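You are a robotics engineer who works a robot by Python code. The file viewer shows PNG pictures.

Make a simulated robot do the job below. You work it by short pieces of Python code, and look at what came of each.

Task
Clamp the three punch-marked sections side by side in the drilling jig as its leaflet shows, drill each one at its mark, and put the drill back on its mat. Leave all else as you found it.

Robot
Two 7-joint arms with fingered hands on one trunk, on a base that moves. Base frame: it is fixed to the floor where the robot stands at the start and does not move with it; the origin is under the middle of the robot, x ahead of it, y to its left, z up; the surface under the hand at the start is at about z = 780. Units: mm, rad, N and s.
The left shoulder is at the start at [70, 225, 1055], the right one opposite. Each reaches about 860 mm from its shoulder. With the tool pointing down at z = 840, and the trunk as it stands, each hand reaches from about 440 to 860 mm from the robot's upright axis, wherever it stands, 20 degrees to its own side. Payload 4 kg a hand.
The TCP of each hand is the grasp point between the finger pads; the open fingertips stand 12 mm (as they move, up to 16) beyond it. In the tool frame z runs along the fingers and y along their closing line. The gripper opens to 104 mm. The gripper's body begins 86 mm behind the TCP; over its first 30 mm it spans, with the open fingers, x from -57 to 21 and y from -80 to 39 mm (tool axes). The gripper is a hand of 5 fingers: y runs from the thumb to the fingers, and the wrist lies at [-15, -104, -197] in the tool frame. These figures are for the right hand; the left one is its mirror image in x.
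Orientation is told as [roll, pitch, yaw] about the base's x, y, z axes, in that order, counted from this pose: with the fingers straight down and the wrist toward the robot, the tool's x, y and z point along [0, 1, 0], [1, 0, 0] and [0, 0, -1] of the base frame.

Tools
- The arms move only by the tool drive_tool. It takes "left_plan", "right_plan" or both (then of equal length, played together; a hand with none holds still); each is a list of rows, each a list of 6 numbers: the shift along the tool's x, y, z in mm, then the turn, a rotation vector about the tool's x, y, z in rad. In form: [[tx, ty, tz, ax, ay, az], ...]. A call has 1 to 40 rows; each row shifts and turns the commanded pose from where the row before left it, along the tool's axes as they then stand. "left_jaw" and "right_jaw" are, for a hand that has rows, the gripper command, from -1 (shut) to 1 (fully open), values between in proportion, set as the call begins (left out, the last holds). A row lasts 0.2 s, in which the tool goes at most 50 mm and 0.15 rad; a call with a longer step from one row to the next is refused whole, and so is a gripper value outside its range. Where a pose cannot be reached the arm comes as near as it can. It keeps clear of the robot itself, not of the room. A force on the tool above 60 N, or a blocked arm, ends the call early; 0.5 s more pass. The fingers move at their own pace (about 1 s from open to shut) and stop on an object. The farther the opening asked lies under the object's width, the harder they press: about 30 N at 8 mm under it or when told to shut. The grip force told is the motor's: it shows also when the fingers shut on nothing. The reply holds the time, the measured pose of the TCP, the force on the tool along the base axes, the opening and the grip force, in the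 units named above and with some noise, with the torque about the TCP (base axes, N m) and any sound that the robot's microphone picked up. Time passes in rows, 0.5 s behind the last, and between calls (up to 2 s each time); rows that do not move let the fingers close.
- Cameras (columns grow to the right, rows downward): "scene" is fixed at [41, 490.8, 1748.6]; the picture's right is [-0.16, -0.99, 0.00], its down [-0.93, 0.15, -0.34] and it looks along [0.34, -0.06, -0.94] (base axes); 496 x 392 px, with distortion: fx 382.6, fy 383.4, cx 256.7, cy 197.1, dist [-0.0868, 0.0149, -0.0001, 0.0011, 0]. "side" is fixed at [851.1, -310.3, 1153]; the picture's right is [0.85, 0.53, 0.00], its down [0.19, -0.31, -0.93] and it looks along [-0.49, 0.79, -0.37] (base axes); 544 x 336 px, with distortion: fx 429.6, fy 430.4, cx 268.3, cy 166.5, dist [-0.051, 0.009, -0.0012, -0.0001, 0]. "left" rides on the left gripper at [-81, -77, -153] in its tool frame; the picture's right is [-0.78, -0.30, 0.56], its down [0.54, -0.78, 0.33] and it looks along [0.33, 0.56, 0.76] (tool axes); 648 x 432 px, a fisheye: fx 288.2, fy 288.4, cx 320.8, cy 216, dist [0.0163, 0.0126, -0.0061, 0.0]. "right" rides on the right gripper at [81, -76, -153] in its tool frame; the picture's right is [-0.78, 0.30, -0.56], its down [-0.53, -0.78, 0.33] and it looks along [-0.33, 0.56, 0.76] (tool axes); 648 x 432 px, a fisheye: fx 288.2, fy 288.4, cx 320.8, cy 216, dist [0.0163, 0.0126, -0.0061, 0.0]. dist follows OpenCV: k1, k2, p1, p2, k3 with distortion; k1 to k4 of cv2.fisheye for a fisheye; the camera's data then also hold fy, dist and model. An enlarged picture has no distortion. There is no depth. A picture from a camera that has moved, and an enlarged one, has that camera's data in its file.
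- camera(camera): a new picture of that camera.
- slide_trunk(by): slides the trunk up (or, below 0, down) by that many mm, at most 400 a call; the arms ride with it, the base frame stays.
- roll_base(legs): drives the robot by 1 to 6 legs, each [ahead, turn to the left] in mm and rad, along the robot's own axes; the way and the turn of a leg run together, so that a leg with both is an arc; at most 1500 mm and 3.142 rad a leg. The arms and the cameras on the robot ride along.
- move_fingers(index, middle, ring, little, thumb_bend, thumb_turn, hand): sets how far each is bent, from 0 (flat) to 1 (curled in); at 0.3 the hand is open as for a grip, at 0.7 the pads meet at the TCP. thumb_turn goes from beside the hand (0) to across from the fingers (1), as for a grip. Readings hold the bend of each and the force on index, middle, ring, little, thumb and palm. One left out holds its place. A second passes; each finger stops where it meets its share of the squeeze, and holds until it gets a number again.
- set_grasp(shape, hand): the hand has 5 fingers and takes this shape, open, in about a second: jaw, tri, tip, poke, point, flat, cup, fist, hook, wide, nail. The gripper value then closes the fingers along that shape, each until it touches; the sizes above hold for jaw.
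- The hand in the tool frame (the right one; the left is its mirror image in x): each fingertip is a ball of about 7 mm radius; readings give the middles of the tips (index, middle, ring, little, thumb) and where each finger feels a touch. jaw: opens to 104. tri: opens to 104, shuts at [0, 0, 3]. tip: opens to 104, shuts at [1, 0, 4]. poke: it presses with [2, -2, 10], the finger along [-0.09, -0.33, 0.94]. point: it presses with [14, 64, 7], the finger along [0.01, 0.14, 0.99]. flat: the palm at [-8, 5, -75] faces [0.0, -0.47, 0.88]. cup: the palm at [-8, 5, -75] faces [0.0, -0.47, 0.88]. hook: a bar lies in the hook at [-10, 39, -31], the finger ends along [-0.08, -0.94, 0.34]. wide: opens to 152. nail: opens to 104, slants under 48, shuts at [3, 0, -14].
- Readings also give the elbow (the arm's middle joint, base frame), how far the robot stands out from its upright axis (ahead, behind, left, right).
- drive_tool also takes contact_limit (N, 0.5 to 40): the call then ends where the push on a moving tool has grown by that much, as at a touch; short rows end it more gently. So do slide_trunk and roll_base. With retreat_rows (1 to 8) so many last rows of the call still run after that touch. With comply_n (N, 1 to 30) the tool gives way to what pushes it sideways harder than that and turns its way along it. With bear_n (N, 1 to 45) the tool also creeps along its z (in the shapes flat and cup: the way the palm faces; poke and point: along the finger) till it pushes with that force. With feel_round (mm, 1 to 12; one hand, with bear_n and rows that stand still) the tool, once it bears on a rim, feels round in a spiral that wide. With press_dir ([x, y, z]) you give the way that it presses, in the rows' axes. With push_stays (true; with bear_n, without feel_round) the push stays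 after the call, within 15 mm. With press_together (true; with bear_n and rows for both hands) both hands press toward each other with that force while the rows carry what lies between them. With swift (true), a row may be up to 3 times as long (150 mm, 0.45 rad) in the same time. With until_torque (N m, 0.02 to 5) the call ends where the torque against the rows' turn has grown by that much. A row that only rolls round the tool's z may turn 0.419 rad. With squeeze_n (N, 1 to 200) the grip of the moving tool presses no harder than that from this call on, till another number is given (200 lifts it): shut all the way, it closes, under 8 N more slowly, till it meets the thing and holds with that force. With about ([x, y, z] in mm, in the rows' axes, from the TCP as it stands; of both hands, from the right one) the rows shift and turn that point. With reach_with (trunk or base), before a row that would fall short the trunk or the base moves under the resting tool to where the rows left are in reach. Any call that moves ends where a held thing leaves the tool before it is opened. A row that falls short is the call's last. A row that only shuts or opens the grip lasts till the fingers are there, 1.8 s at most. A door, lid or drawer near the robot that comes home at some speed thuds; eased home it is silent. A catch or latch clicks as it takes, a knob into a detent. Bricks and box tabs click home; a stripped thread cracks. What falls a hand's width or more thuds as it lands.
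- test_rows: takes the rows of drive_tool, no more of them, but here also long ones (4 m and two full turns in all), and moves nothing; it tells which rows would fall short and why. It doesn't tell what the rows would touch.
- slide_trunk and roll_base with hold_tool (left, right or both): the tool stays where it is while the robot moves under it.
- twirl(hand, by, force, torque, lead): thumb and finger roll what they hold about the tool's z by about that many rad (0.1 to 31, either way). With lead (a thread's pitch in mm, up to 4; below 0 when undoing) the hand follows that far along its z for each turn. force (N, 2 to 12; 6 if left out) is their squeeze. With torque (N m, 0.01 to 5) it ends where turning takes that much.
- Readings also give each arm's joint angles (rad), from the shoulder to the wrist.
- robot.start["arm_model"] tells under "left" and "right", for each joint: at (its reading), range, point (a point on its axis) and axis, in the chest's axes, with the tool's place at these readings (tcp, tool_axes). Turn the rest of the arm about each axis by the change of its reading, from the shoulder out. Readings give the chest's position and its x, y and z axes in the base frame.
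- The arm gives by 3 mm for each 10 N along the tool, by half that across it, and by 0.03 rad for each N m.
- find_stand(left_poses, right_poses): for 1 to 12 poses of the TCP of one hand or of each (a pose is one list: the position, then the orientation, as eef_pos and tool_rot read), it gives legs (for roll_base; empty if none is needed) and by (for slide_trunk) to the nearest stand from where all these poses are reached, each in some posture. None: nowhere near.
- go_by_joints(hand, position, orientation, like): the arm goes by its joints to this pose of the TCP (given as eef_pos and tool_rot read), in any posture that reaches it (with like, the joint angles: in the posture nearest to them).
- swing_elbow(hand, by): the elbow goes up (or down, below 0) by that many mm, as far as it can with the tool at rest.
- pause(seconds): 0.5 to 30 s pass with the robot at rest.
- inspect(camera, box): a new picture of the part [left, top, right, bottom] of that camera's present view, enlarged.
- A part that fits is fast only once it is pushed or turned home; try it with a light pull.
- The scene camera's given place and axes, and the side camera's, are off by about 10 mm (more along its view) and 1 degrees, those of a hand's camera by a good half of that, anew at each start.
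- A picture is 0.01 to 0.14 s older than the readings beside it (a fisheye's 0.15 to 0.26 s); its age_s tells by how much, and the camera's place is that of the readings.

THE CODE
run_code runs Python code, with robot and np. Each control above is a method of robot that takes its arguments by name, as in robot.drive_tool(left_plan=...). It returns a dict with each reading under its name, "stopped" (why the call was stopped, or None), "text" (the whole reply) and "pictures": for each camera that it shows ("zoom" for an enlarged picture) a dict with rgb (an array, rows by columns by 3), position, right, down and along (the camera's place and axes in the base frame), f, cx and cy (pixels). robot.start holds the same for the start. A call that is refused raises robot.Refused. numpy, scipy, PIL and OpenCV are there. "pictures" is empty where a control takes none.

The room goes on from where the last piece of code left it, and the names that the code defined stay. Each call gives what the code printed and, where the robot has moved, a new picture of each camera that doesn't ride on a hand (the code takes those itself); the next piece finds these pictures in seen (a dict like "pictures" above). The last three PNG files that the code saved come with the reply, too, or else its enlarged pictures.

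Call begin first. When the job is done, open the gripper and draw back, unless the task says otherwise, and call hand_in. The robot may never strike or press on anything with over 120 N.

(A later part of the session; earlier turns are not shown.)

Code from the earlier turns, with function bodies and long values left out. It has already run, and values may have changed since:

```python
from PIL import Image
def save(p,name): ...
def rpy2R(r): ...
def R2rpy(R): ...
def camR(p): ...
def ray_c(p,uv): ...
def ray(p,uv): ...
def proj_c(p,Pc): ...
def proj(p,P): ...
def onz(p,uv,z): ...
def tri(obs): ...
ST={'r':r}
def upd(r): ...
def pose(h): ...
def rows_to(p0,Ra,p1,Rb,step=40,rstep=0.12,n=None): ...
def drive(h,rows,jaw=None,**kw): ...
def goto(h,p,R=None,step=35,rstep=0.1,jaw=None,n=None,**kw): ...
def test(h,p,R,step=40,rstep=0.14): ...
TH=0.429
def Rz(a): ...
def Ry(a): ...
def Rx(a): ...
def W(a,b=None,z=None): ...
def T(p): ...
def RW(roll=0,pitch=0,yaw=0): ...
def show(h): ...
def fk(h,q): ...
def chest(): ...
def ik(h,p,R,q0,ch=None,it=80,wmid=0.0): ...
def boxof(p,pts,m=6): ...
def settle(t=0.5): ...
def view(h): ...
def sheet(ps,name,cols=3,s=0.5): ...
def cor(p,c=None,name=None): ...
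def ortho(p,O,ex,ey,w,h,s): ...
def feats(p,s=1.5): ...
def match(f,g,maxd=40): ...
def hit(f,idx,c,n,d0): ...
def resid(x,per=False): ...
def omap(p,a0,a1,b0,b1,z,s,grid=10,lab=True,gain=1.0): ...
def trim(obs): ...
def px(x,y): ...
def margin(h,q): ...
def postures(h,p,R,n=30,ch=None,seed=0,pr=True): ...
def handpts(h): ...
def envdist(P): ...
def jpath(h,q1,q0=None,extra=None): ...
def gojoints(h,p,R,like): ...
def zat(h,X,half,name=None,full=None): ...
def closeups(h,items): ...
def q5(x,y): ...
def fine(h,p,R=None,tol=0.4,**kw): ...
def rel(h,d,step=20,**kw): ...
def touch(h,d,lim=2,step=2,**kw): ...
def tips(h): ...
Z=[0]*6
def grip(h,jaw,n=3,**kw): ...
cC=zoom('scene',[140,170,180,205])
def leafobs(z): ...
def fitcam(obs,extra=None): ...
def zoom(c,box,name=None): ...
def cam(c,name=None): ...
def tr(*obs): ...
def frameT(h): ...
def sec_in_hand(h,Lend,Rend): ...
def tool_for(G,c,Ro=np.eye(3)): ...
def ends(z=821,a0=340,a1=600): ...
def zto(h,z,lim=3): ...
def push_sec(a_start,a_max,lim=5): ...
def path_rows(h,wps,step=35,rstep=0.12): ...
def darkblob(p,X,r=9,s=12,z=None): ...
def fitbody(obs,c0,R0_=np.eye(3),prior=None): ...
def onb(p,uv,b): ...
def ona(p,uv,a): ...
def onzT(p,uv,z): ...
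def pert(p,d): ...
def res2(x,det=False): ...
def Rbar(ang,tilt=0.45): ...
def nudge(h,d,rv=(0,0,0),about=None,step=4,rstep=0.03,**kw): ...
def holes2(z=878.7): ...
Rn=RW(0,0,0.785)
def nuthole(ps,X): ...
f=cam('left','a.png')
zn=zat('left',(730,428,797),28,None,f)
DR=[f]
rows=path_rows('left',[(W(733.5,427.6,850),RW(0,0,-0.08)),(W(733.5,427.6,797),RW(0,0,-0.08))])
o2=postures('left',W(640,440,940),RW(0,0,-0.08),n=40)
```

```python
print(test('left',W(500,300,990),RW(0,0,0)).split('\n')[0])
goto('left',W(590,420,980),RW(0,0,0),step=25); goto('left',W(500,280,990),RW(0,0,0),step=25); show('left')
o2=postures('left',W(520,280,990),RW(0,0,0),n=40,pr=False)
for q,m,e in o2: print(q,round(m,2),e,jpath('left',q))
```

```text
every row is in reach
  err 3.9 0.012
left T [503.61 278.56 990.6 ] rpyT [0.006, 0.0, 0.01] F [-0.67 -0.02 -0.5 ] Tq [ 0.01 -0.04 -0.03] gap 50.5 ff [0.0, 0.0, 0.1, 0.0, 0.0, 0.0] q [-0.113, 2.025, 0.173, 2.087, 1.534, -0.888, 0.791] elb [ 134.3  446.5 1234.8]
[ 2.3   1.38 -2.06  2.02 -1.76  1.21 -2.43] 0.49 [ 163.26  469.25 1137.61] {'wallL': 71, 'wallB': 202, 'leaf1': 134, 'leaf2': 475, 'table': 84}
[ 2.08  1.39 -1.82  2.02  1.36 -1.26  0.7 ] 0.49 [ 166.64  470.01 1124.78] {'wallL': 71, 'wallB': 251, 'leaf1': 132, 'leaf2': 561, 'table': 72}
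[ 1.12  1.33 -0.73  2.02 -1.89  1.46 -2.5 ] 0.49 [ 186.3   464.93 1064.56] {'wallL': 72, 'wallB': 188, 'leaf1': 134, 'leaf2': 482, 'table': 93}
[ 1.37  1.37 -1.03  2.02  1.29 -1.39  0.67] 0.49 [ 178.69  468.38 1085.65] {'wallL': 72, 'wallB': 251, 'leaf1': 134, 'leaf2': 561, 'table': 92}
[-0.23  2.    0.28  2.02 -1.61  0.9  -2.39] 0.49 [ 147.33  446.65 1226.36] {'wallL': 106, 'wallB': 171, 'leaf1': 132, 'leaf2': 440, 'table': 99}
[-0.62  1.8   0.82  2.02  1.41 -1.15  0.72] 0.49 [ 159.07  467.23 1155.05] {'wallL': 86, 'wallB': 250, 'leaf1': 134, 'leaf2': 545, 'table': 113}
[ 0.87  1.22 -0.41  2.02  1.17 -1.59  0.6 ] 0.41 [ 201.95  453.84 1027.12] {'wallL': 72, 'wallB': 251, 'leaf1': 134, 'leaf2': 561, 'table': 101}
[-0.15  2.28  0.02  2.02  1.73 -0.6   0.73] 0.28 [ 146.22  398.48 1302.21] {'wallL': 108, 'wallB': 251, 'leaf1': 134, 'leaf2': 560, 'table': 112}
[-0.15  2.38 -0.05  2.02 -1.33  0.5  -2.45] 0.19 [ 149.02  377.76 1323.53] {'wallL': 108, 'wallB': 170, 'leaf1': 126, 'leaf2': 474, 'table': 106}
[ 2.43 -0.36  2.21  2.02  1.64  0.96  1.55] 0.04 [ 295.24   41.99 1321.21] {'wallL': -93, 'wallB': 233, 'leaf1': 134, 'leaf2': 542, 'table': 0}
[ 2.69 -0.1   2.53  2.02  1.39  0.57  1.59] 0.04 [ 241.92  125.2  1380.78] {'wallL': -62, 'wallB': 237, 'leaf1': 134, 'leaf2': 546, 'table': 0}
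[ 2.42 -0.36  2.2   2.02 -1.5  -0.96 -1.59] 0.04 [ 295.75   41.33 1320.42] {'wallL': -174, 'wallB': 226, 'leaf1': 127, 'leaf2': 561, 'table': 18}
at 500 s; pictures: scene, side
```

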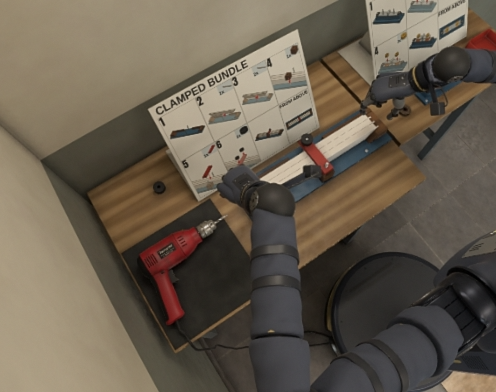

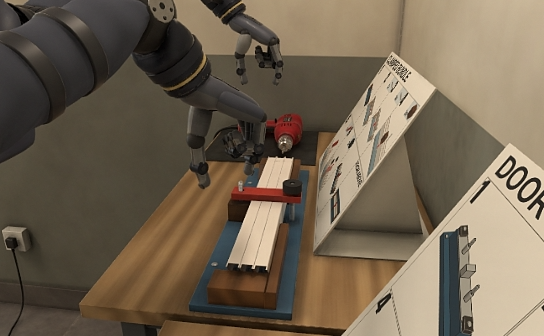

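```python
gojoints('left',W(520,280,990),RW(0,0,0),[1.37,1.37,-1.03,2.02,1.29,-1.39,0.67]); show('left')
rows=path_rows('left',[(W(640,450,930),RW(0,0,-0.08)),(W(733.5,427.6,850),RW(0,0,-0.08)),(W(733.5,427.6,797),RW(0,0,-0.08))]); t=robot.test_rows(left_plan=rows)['text']; print(t)
if t.startswith('every'):
    goto('left',W(640,450,930),RW(0,0,-0.08),step=25); show('left')
    goto('left',W(733.5,430,860),RW(0,0,-0.08),step=10,contact_limit=3)
    goto('left',W(733.5,427.6,826),RW(0,0,-0.08),step=6,contact_limit=3); settle(); show('left'); print(tips('left')[[0,4]])
    f=cam('left','a.png'); zn=zat('left',(732,428,797),28,None,f); Image.fromarray(omap(zn,705,755,403,453,800.5,12,5,gain=2.0)).save('c.png')
```

```text
left T [518.72 280.11 990.1 ] rpyT [0.005, 0.001, 0.003] F [-0.36 -1.27  0.1 ] Tq [ 0.03 -0.03 -0.04] gap 50.5 ff [0.0, 0.0, 0.0, 0.1, 0.0, 0.1] q [1.244, 1.363, -0.902, 2.035, 1.258, -1.408, 0.67] elb [ 181.2   468.26 1080.7 ]
every row is in reach
left fingertips at the last pose, as now bent (base frame): [[522.0, 704.0, 792.0], [484.0, 700.0, 843.0], [476.0, 715.0, 851.0], [471.0, 726.0, 858.0], [459.0, 682.0, 793.0]]
  err 2.4 0.008
left T [642.32 450.33 929.4 ] rpyT [-0.004, -0.001, -0.087] F [ 0.67  0.02 -0.6 ] Tq [ 0.02 -0.01  0.01] gap 50.5 ff [0.1, 0.0, 0.0, 0.1, 0.0, 0.0] q [1.203, 1.155, -0.871, 1.159, 1.374, -1.192, -0.136] elb [ 237.13  442.46 1051.4 ]
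left T [732.48 427.45 826.7 ] rpyT [-0.0, -0.001, -0.077] F [-0.33  0.48  0.1 ] Tq [ 0.01  0.02 -0.02] gap 50.5 ff [0.0, 0.1, 0.0, 0.0, 0.0, 0.0] q [1.246, 0.775, -0.925, 0.586, 1.325, -0.984, -0.37] elb [ 330.74  362.69 1025.3 ]
[[764.95 424.45 822.93]
 [698.54 430.77 824.27]]
at 513 s; pictures: scene, side, a.png, c.png
```

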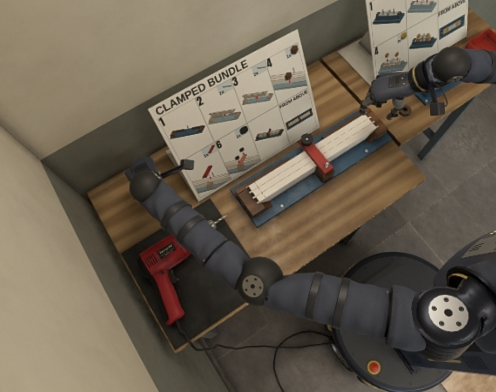

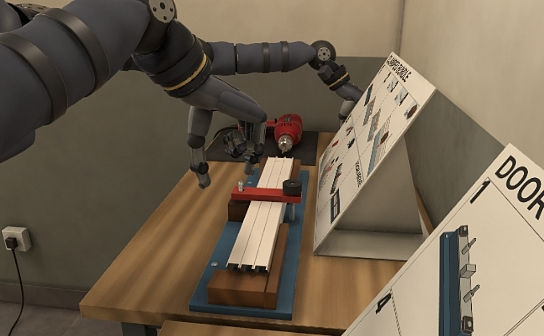

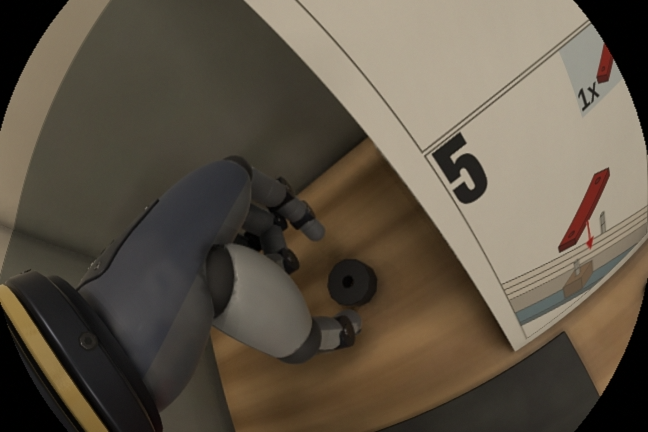

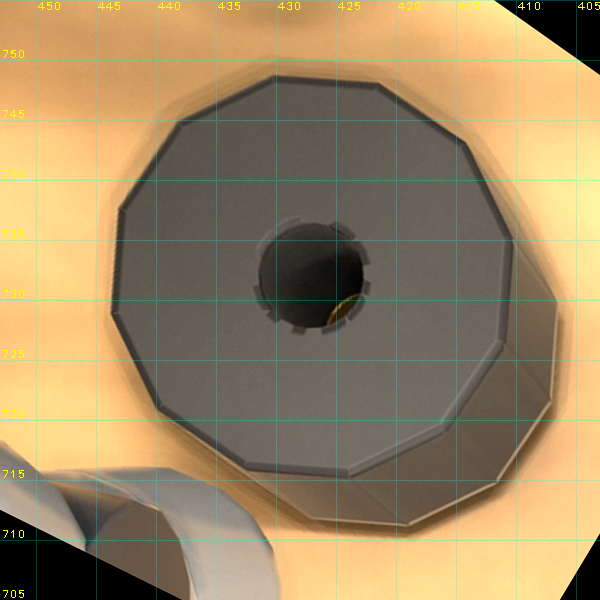

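```python
r=touch('left',(0.3,-0.4,-29.3),3,3); show('left'); print(tips('left')[[0,4]])
if not r['stopped']:
    r=grip('left',-1,6,squeeze_n=10); show('left'); print(np.array(r['left_fingertips'])[[0,4]],r.get('left_touch'))
    r=rel('left',(0,0,15),3); r=settle(); print(r['left_mean force'],np.array(r['left_fingertips'])[[0,4]])
    r=rel('left',(-30,10,40),8,contact_limit=4)
    goto('left',W(600,420,920),step=15); show('left')
    Rn2=RW(0,0,-0.5)
    rows=path_rows('left',[(W(520,250,920),Rn2),(W(507.5,26,905),Rn2),(W(507.5,26,860),Rn2)]); print(robot.test_rows(left_plan=rows)['text'])
cam('left','a.png');
```

```text
left T [734.84 427.8  797.  ] rpyT [-0.002, -0.001, -0.077] F [-0.2   0.53  0.6 ] Tq [-0.   -0.01 -0.01] gap 50.5 ff [0.0, 0.0, 0.0, 0.1, 0.0, 0.0] q [1.21, 0.742, -0.904, 0.52, 1.339, -0.934, -0.426] elb [ 336.47  353.36 1013.9 ]
[[767.31 424.79 793.23]
 [700.9  431.12 794.56]]
left T [734.47 428.19 797.  ] rpyT [-0.002, -0.001, -0.077] F [ 0.22  0.23 -0.2 ] Tq [ 0.04 -0.01  0.01] gap 28.2 ff [9.4, 0.1, 0.0, 0.0, 9.5, 0.1] q [1.21, 0.742, -0.904, 0.52, 1.339, -0.934, -0.426] elb [ 336.47  353.36 1013.9 ]
[[ -0.2  20.1   3.4]
 [  0.3 -22.1   2.4]] [[0.1, 15.6, 3.9], None, None, None, [0.0, -16.5, 2.7]]
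[-0.11, -0.01, -0.74] [[ -0.2  20.1   3.4]
 [  0.3 -22.1   2.4]]
left T [599.3  418.76 918.8 ] rpyT [0.0, -0.003, -0.077] F [-0.1   0.27  0.5 ] Tq [-0.03  0.   -0.03] gap 28.6 ff [9.3, 0.1, 0.0, 0.0, 9.2, 0.1] q [1.065, 1.307, -0.86, 1.461, 1.382, -1.126, 0.061] elb [ 194.11  463.56 1056.5 ]
every row is in reach
left fingertips at the last pose, as now bent (base frame): [[469.0, 234.0, 857.0], [447.0, 246.0, 920.0], [446.0, 262.0, 926.0], [447.0, 274.0, 932.0], [427.0, 238.0, 858.0]]
at 525 s; pictures: scene, side, a.png
```

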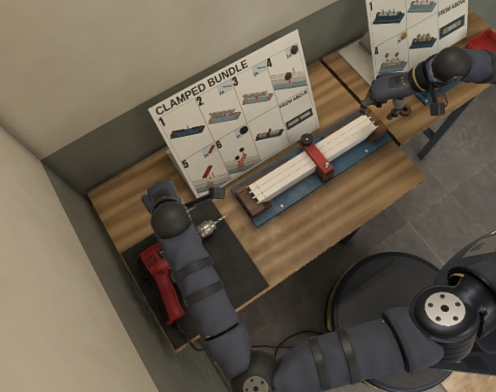

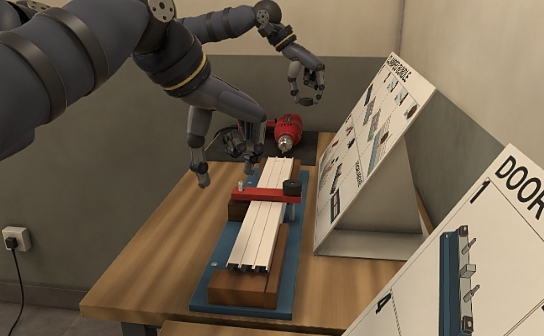

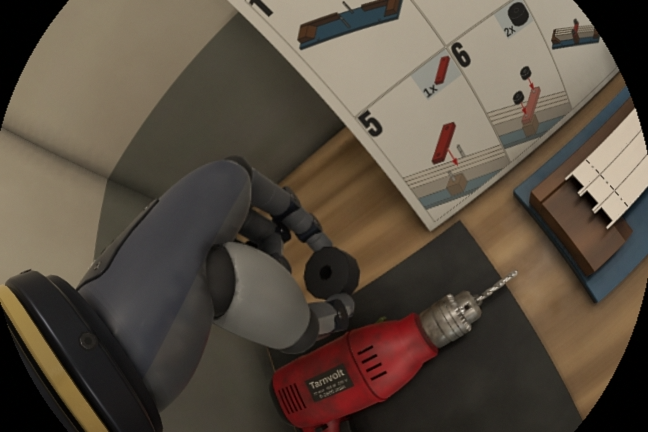

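```python
goto('right',W(520,-200,950),RW(0,0,0.785),step=25)
Rn2=RW(0,0,-0.785)
goto('left',W(520,250,920),RW(0,0,-0.5),step=20)
upd(robot.slide_trunk(by=110,hold_tool='both'))
goto('left',W(507.5,26.1,905)-Rn2@np.array([0,-0.6,0]),Rn2,step=15)
goto('left',W(507.5,26.1,888)-Rn2@np.array([0,-0.6,0]),Rn2,step=4); r=settle(); show('left'); print(np.array(r['left_fingertips'])[[0,4]])
zs=zat('side',(507,26,875),35); zr=zat('right',(507,26,878),30); zl_=zat('left',(507,26,878),35)
sheet([zr,zl_],'b.png',2,1); save(zs,'c.png')
```

```text
err 3.3 0.007
  err 3.6 0.008
  err 2.0 0.005
left T [508.58  26.67 887.1 ] rpyT [-0.006, -0.006, -0.79] F [ 0.02 -0.67 -0.1 ] Tq [-0.01 -0.02  0.03] gap 28.2 ff [9.4, 0.0, 0.0, 0.1, 9.4, 0.0] q [0.911, 0.84, -1.148, 1.997, 0.946, -1.033, 0.344] elb [ 281.65  380.64 1068.1 ]
[[ -0.9  20.3   4.1]
 [  0.1 -21.9   3.2]]
at 536 s; pictures: scene, side, b.png, c.png
```

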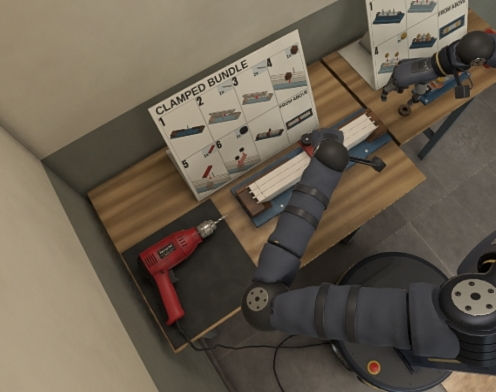

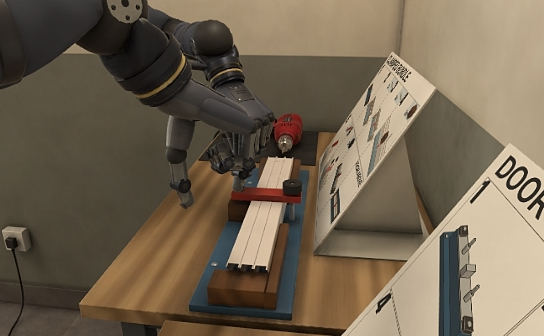

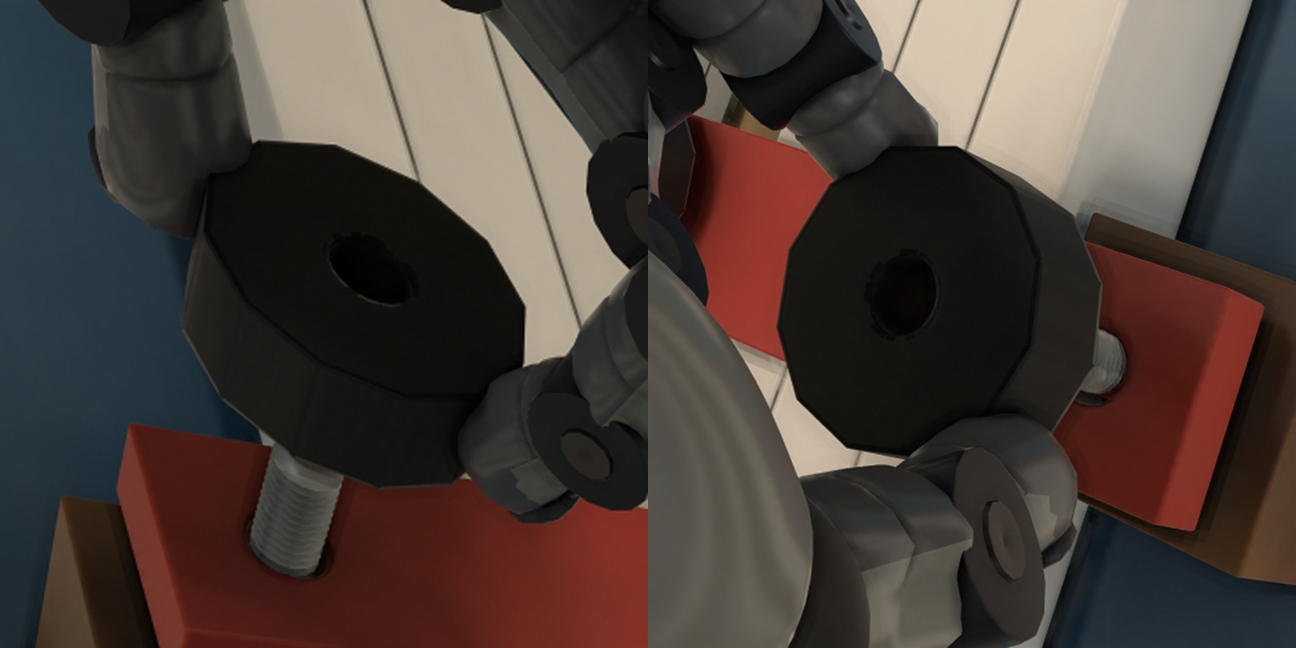

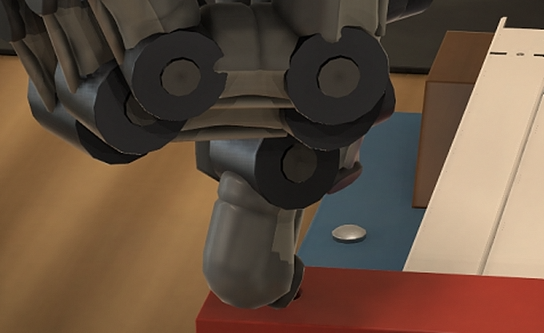

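```python
print('hands',tr((zr,(372,269)),(zl_,(903-648,294))))
rel('right',(-40,0,90),25); settle()
zs=zat('side',(507,26,875),35,'c.png'); zl_=zat('left',(507,26,878),35); zr=zat('right',(507,26,878),30)
X=nuthole((zs,zl_,zr),(507.5,26.1,890)); X=nuthole((zs,zl_),(507.5,26.1,890))
sheet([omap(zs,497,518,10,42,862.4,12,2,lab=False),omap(zl_,497,518,16,37,846,12,2,lab=False,gain=1.5),omap(zr,497,518,16,37,846,12,2,lab=False,gain=1.5)],'b.png',3,1)
```

```text
hands (array([507.76,  27.03, 889.06]), [0.2, 0.2])
nut hole [507.68  27.06 890.64] [0.4, 0.3, 0.4]
nut hole [507.53  27.34 890.78] [0.2, 0.2]
at 538 s; pictures: scene, side, c.png, b.png
```

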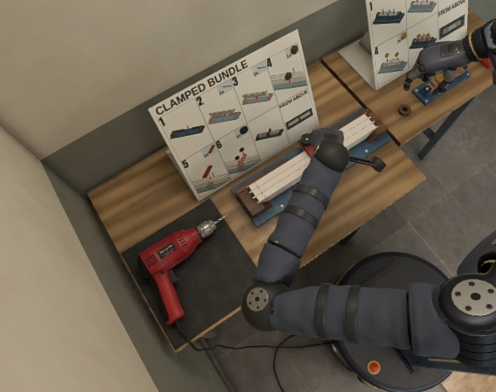

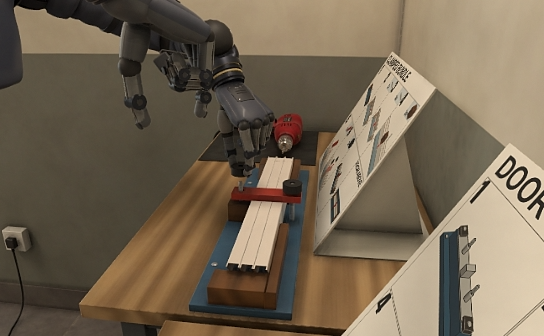

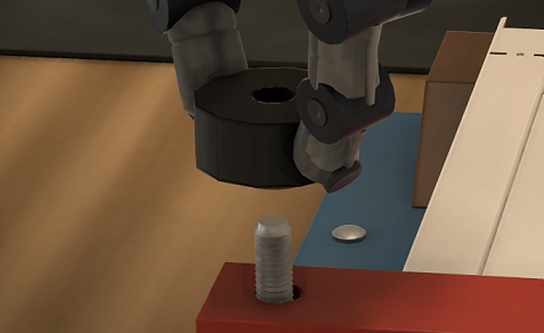

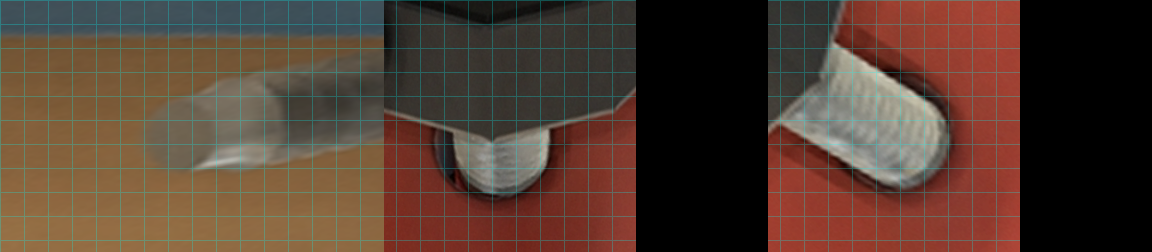

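```python
nudge('left',(-0.5,-0.2,-4),step=1)
r=touch('left',(0,0,-11),2.5,0.6); show('left')
if not r['stopped']: r=touch('left',(0,0,-11),2.5,0.5); show('left')
r=settle(); print(r['left_mean force'])
zs=zat('side',(507,26,865),35,'c.png'); zl_=zat('left',(507,26,865),35,'b.png')
nuthole((zs,zl_),(507.3,27,frameT('left')[0][2]+3.3));
```

```text
left T [505.94  26.67 871.5 ] rpyT [-0.006, -0.006, -0.79] F [ 0.36 -0.17  0.6 ] Tq [-0.04  0.03  0.01] gap 28.2 ff [9.1, 0.0, 0.1, 0.0, 9.2, 0.0] q [0.88, 0.838, -1.159, 1.979, 0.916, -1.002, 0.339] elb [ 282.06  377.92 1062.5 ]
STOPPED: stopped in row 16 (left hand): the force on the tool changed by as much as was asked; the commanded pose now lies on the row's line, as far along as the tool got
left T [506.62  26.46 864.2 ] rpyT [-0.006, -0.006, -0.79] F [ 0.39  0.37 -1.8 ] Tq [0.01 0.   0.  ] gap 27.8 ff [9.2, 0.0, 0.0, 0.1, 9.0, 0.0] q [0.869, 0.833, -1.162, 1.969, 0.906, -0.99, 0.335] elb [ 279.3   376.21 1058.  ]
[0.04, -0.35, -1.02]
nut hole [506.46  28.22 866.49] [0.1, 0.1]
at 547 s; pictures: scene, side, c.png, b.png
```

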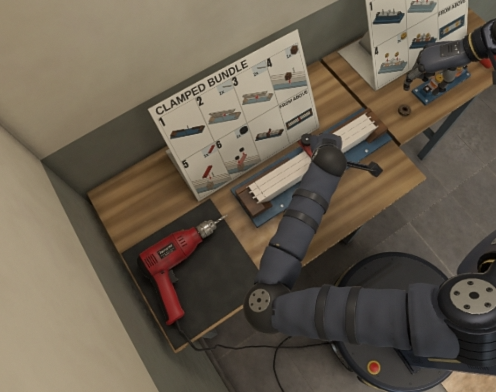

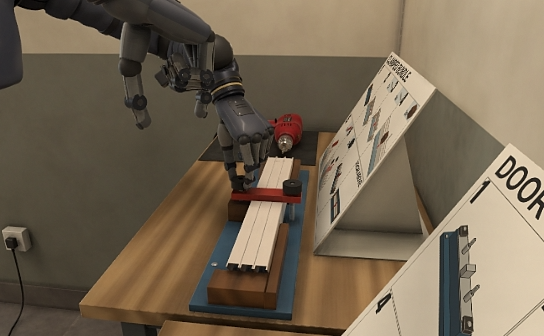

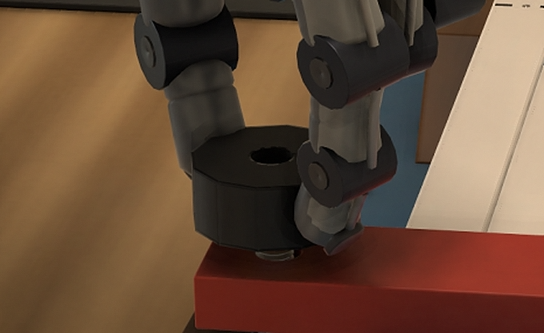

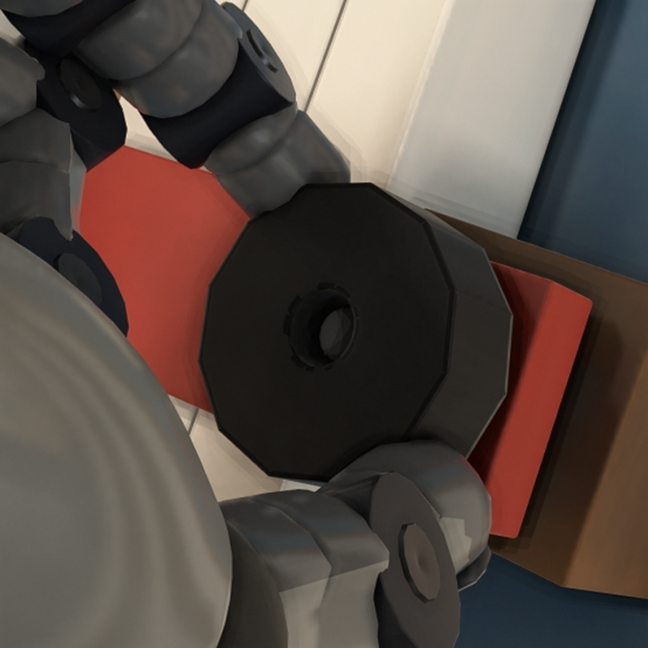

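```python
r=upd(robot.twirl(hand='left',by=6.3,force=6,torque=0.08,lead=1.25)); show('left'); print({k:v for k,v in r.items() if k not in robot.start and k!='text'})
zs=zat('side',(552,26,850),70,'c.png'); zl_=zat('left',(507,26,865),35,'b.png'); zs1=zat('side',(507,26,865),35,'a.png')
```

```text
left T [506.31  27.48 862.7 ] rpyT [-0.006, -0.006, -0.79] F [ 0.01 -0.22 -0.4 ] Tq [ 0.   -0.01  0.02] gap 35.5 ff [0.0, 0.0, 0.0, 0.0, 0.0, 0.1] q [0.866, 0.833, -1.164, 1.967, 0.902, -0.986, 0.335] elb [ 280.33  374.86 1056.3 ]
{'fingers rolled': 6.266, 'strokes': 11}
at 570 s; pictures: scene, side, c.png, b.png, a.png
```

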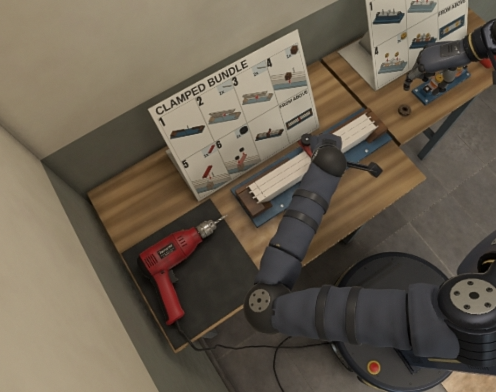

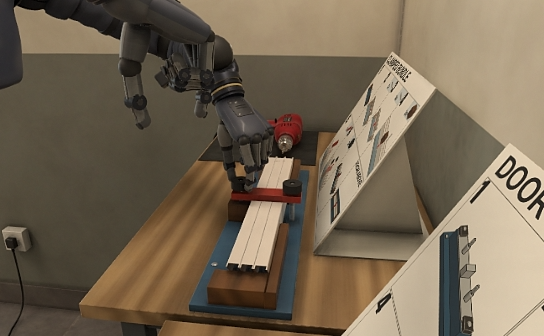

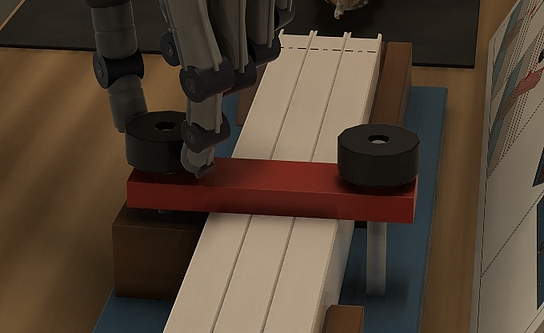

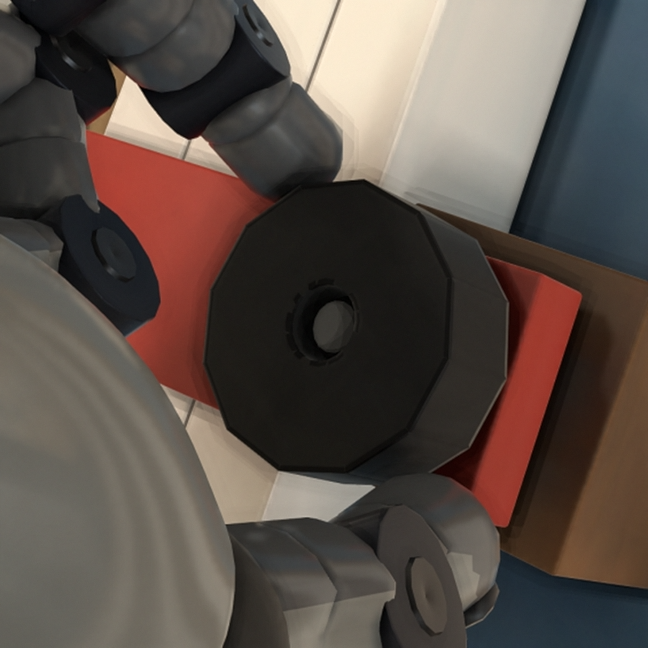

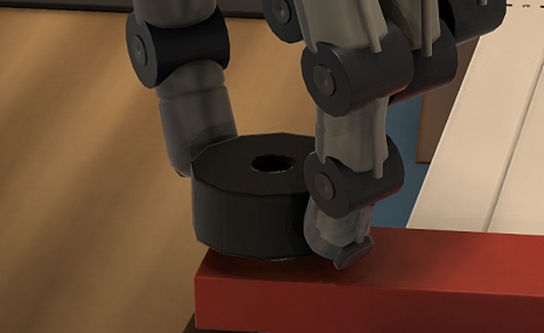

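```python
def tw(h,**kw):
    r=upd(robot.twirl(hand=h,**kw)); show(h); print({k:v for k,v in r.items() if k not in robot.start and k!='text'}); return r
r=tw('left',by=9,force=8,torque=0.1,lead=1.25)
zs=zat('side',(552,26,850),70,'c.png'); zl_=zat('left',(507,26,865),35,'b.png'); zs1=zat('side',(507,26,865),35,'a.png')
```

```text
left T [506.56  28.03 861.7 ] rpyT [-0.006, -0.006, -0.79] F [-0.19  0.31  0.4 ] Tq [-0.01  0.05 -0.04] gap 38.5 ff [0.0, 0.1, 0.0, 0.0, 0.1, 0.0] q [0.864, 0.833, -1.164, 1.965, 0.901, -0.984, 0.333] elb [ 276.74  375.19 1055.1 ]
{'left_mean force': [-0.15, 0.36, -0.03], 'right_mean force': [0.28, 0.17, -0.09], 'fingers rolled': 8.971, 'strokes': 16}
at 604 s; pictures: scene, side, c.png, b.png, a.png
```

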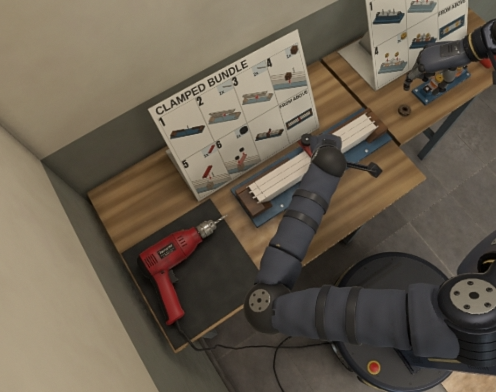

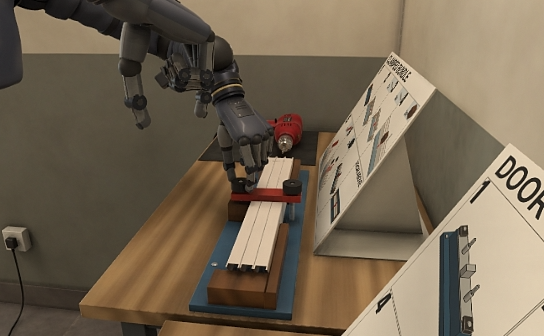

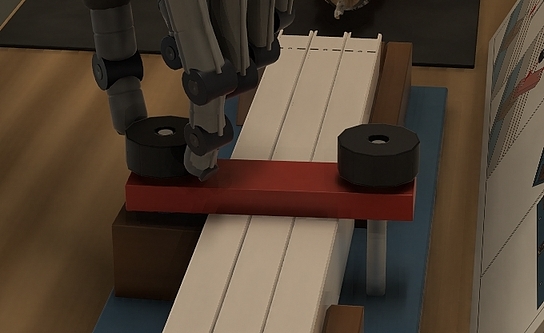

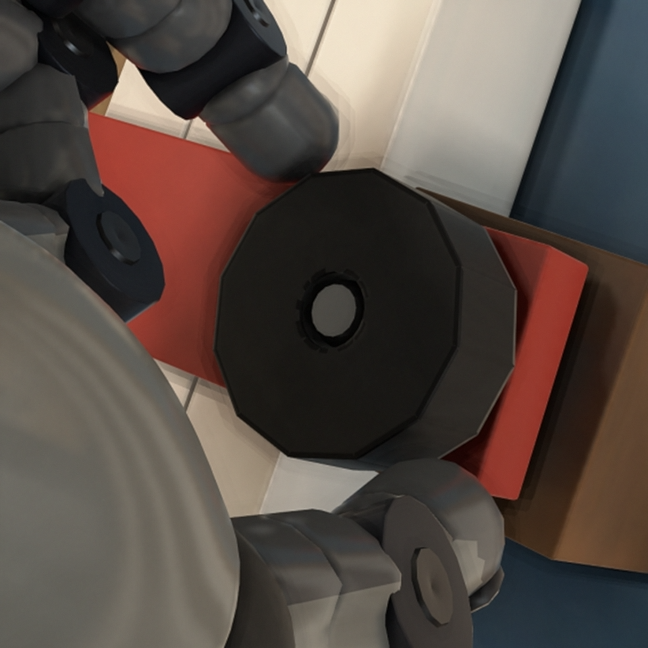

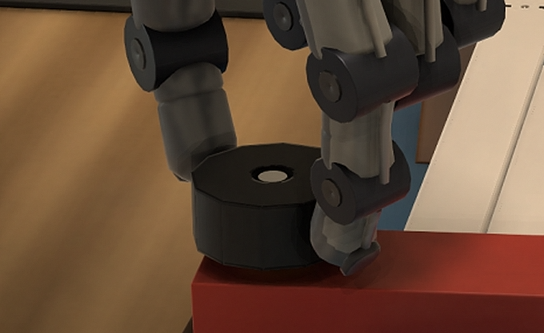

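```python
grip('left',0.05,3); rel('left',(0,0,50),8)
goto('left',W(500,260,960),RW(0,0,-0.3),step=25)
goto('right',W(560,-40,930),Rn,step=25)
goto('right',W(596.4,26.3,900)-Rn@np.array([0,-1.0,0]),Rn,step=15)
goto('right',W(596.4,26.3,862.5)-Rn@np.array([0,-1.0,0]),Rn,step=4,contact_limit=3); settle(); show('right'); print(tips('right')[[0,4]].mean(0))
r=tw('right',by=6,force=8,torque=0.1,lead=1.25)
zs=zat('side',(552,26,850),70,'c.png'); zl_=zat('left',(552,26,855),60,'b.png')
```

```text
err 4.4 0.009
right T [597.26  25.8  863.  ] rpyT [0.0, -0.004, 0.783] F [-0.51  0.56  0.6 ] Tq [-0.04 -0.01 -0.03] gap 50.6 ff [0.0, 0.0, 0.0, 0.0, 0.0, 0.1] q [1.126, 0.094, -1.349, 1.251, 0.892, -0.967, 0.344] elb [ 366.42 -322.11 1062.9 ]
[596.88  25.71 859.75]
STOPPED: the twist at the wrist rose to the torque asked for
right T [597.04  25.57 861.5 ] rpyT [0.0, -0.004, 0.784] F [-1.1  -0.49  0.6 ] Tq [ 0.01 -0.    0.  ] gap 35.5 ff [0.1, 0.0, 0.0, 0.0, 0.0, 0.0] q [1.124, 0.096, -1.349, 1.251, 0.892, -0.963, 0.34] elb [ 367.04 -321.95 1061.5 ]
{'left_mean force': [0.06, -0.05, 0.08], 'right_mean force': [0.25, 0.63, 0.24], 'fingers rolled': 3.91, 'strokes': 6}
at 632 s; pictures: scene, side, c.png, b.png
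```

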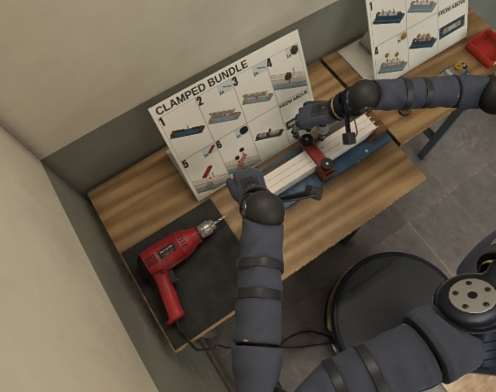

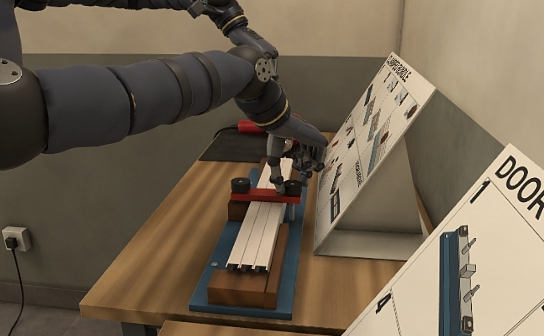

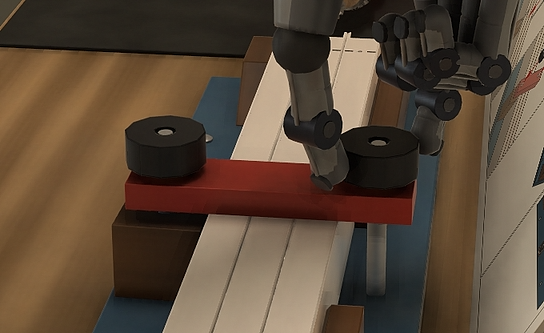

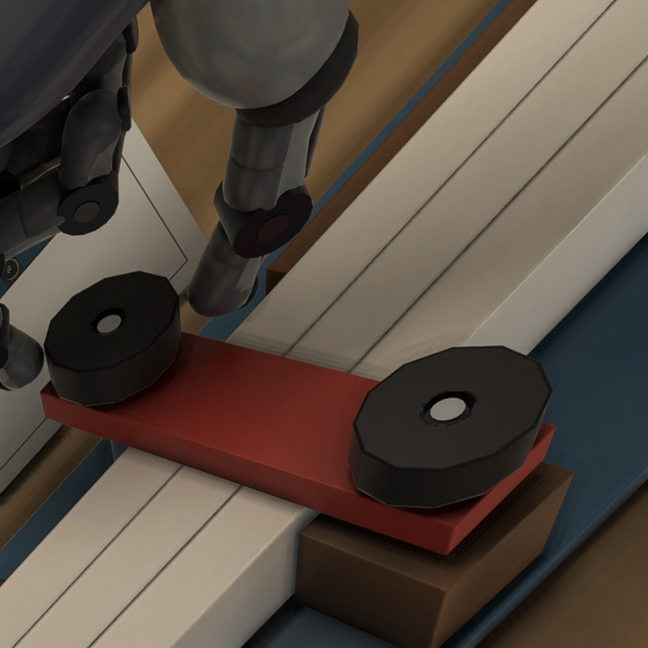

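```python
def nutangle(p,c,z=864):
    im=omap(p,c[0]-22,c[0]+22,c[1]-22,c[1]+22,z,10,0).astype(float).mean(2)
    return im
def over_nut(a,yaw=0.785):
    R=RW(0,0,yaw); grip('right',0.05,3); rel('right',(0,0,35),8)
    goto('right',W(a,26.3,897)-R@np.array([0,-1.0,0]),R,step=12)
    goto('right',W(a,26.3,861.5)-R@np.array([0,-1.0,0]),R,step=4,contact_limit=3); settle(); print(tips('right')[[0,4]].mean(0))
over_nut(507.3)
r=tw('right',by=4,force=10,torque=0.15,lead=1.25)
zs=zat('side',(552,26,850),70,'c.png'); zl_=zat('left',(552,26,855),60,'b.png')
```

```text
[507.66  27.65 858.3 ]
STOPPED: the twist at the wrist rose to the torque asked for
right T [507.92  27.63 861.7 ] rpyT [-0.001, 0.007, 0.793] F [0.12 0.5  0.5 ] Tq [-0.   -0.03  0.02] gap 36.9 ff [0.0, 0.0, 0.0, 0.0, 0.0, 0.1] q [1.066, 0.195, -1.41, 1.618, 0.728, -1.094, 0.607] elb [ 352.07 -350.84 1045.9 ]
{'left_mean force': [-0.06, -0.09, 0.0], 'right_mean force': [-0.2, -0.17, 0.05], 'fingers rolled': 3.386, 'strokes': 7}
at 656 s; pictures: scene, side, c.png, b.png
```

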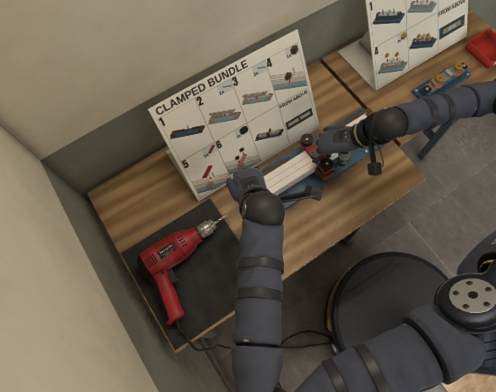

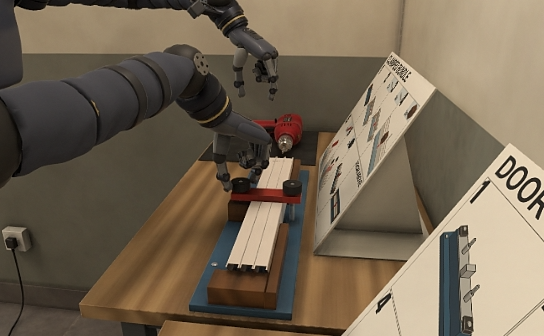

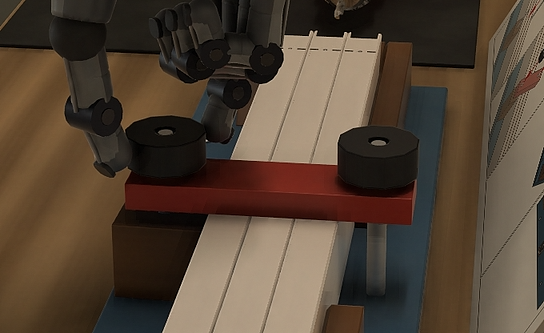

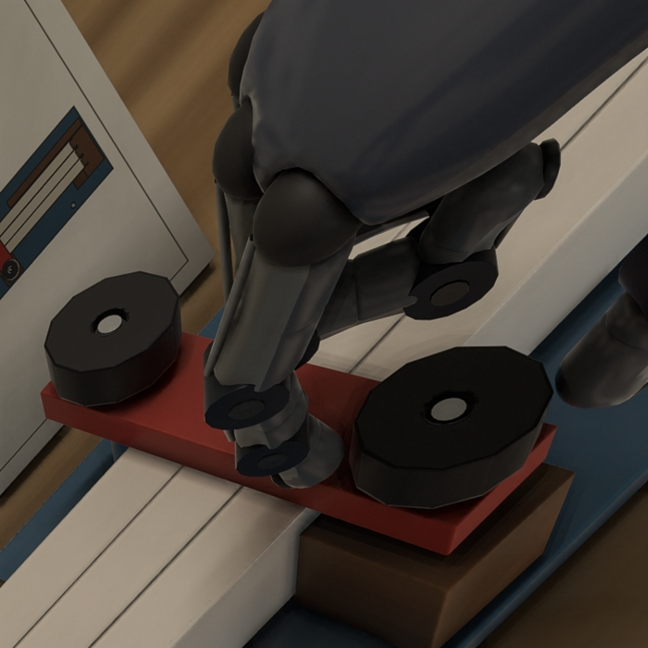

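```python
def polyang(p,c,z=863.8):
    s=12; im=omap(p,c[0]-22,c[0]+22,c[1]-22,c[1]+22,z,s,0,gain=2.5); return im
zA=zat('right',(507.3,26.3,863),26); 
r=grip('right',-1,6,squeeze_n=28); show('right'); print(np.array(r['right_fingertips'])[[0,4]])
ims=[polyang(zA,(507.3,26.3))]
for k in range(8):
    r=drive('right',[[0,0,0,0,0,0.04]]*2+[Z]*2,until_torque=0.3)
    print(k,round(R2rpy(Rz(-TH)@pose('right')[1])[2],3),r['right_torque'],r['right_finger forces'],np.array(r['right_fingertips'])[[0,4]].ravel(),r['right_mean force'] if 'right_mean force' in r else '')
    if abs(r['right_torque'][2])>0.35 or r['stopped']: break
    if k in(1,4): ims.append(polyang(zat('right',(507.3,26.3,863),26),(507.3,26.3)))
ims.append(polyang(zat('right',(507.3,26.3,863),26),(507.3,26.3)))
sheet(ims,'a.png',2,0.9)
```

```text
right T [508.04  27.9  861.6 ] rpyT [-0.001, 0.007, 0.795] F [-0.34  0.7   0.2 ] Tq [0.   0.03 0.04] gap 23.1 ff [27.5, 0.1, 0.0, 0.0, 27.1, 0.0] q [1.066, 0.194, -1.412, 1.618, 0.73, -1.094, 0.606] elb [ 352.07 -350.84 1045.9 ]
[[  0.   18.5   4. ]
 [  0.1 -22.2   2.8]]
0 0.713 [0.02, 0.01, 0.14] [27.7, 0.0, 0.0, 0.1, 28.5, 0.0] [  0.   18.5   4.   -2.1 -21.9   3.8] [-2.02, 1.36, 0.46]
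1 0.638 [0.03, 0.09, 0.24] [29.2, 0.1, 0.0, 0.0, 28.4, 0.0] [  0.   18.5   4.   -3.1 -22.2   3.4] [-2.89, 1.63, -0.19]
2 0.562 [0.03, 0.02, 0.33] [29.7, 0.1, 0.1, 0.1, 29.5, 0.0] [  0.6  19.4   4.2  -3.1 -22.2   3.4] [-2.86, 1.43, 0.17]
3 0.485 [0.0, 0.06, 0.4] [27.9, 0.0, 0.0, 0.0, 29.1, 0.1] [ -0.2  18.7   4.7  -0.1 -22.7   2.9] [-0.79, -0.71, 0.89]
at 663 s; pictures: scene, side, a.png
```

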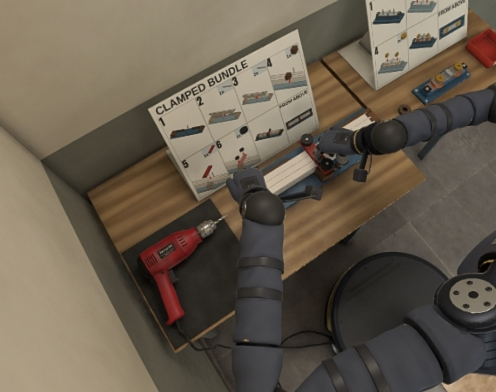

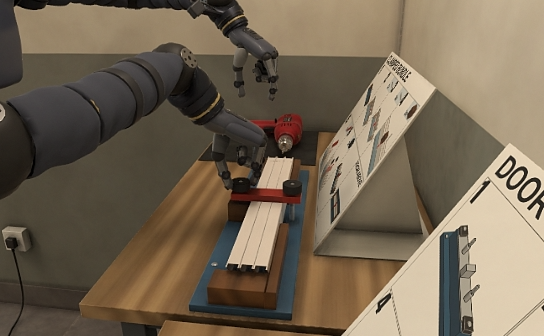

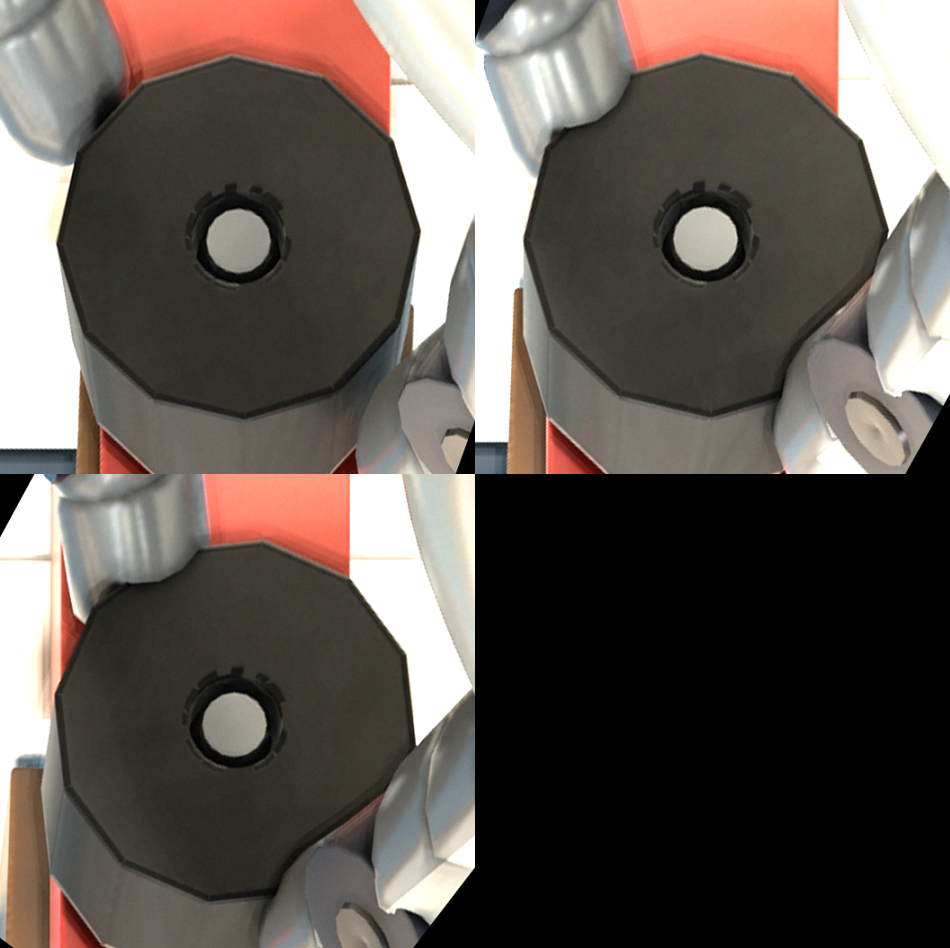

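```python
def nut_angle(c,h='right',z=863.8,r0=15.6):
    p=zat(h,(c[0],c[1],z),26); s=12; im=omap(p,c[0]-22,c[0]+22,c[1]-22,c[1]+22,z,s,0).astype(np.float32).mean(2)
    # centre = bright stud top
    w=im[264-60:264+60,264-60:264+60]; m=(w>(w.max()*0.6)); ys,xs=np.nonzero(m); cx,cy=xs.mean()+204,ys.mean()+204
    return p,im,(cx,cy)
ims=[]
for k in range(4):
    r=drive('right',[[0,0,0,0,0,0.035]]*2+[Z]*3,until_torque=0.25)
    print(k,round(R2rpy(Rz(-TH)@pose('right')[1])[2],3),r['right_torque'],r['right_finger forces'],np.array(r['right_fingertips'])[[0,4]].ravel(),r.get('right_touch'))
    ims.append(polyang(zat('right',(507.3,26.3,863),26),(507.3,26.3)))
    if abs(r['right_torque'][2])>0.56 or r['stopped']: break
sheet(ims,'a.png',2,0.9)
```

```text
0 0.412 [-0.03, 0.02, 0.43] [28.4, 0.0, 0.1, 0.0, 29.6, 0.0] [ -0.2  18.7   4.7  -1.  -22.9   3.2] [[-1.2, 15.3, 4.0], None, None, None, [-0.3, -17.7, 3.1]]
1 0.342 [0.03, 0.02, 0.4] [29.8, 0.0, 0.0, 0.1, 28.1, 0.0] [ -0.2  18.7   4.7  -1.7 -21.8   2.9] [[-0.6, 15.5, 5.0], None, None, None, [0.0, -17.7, 2.8]]
2 0.275 [0.04, -0.02, 0.39] [29.1, 0.0, 0.0, 0.0, 29.8, 0.0] [ -0.2  18.7   4.7  -1.7 -21.8   2.9] [[-0.3, 14.7, 4.5], None, None, None, [-0.1, -17.6, 2.8]]
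3 0.202 [-0.01, -0.02, 0.47] [29.6, 0.1, 0.1, 0.0, 29.0, 0.1] [ -0.2  18.7   4.7  -0.6 -21.8   2.7] [[-0.3, 15.6, 3.8], None, None, None, [2.0, -18.2, 2.6]]
at 667 s; pictures: scene, side, a.png
```

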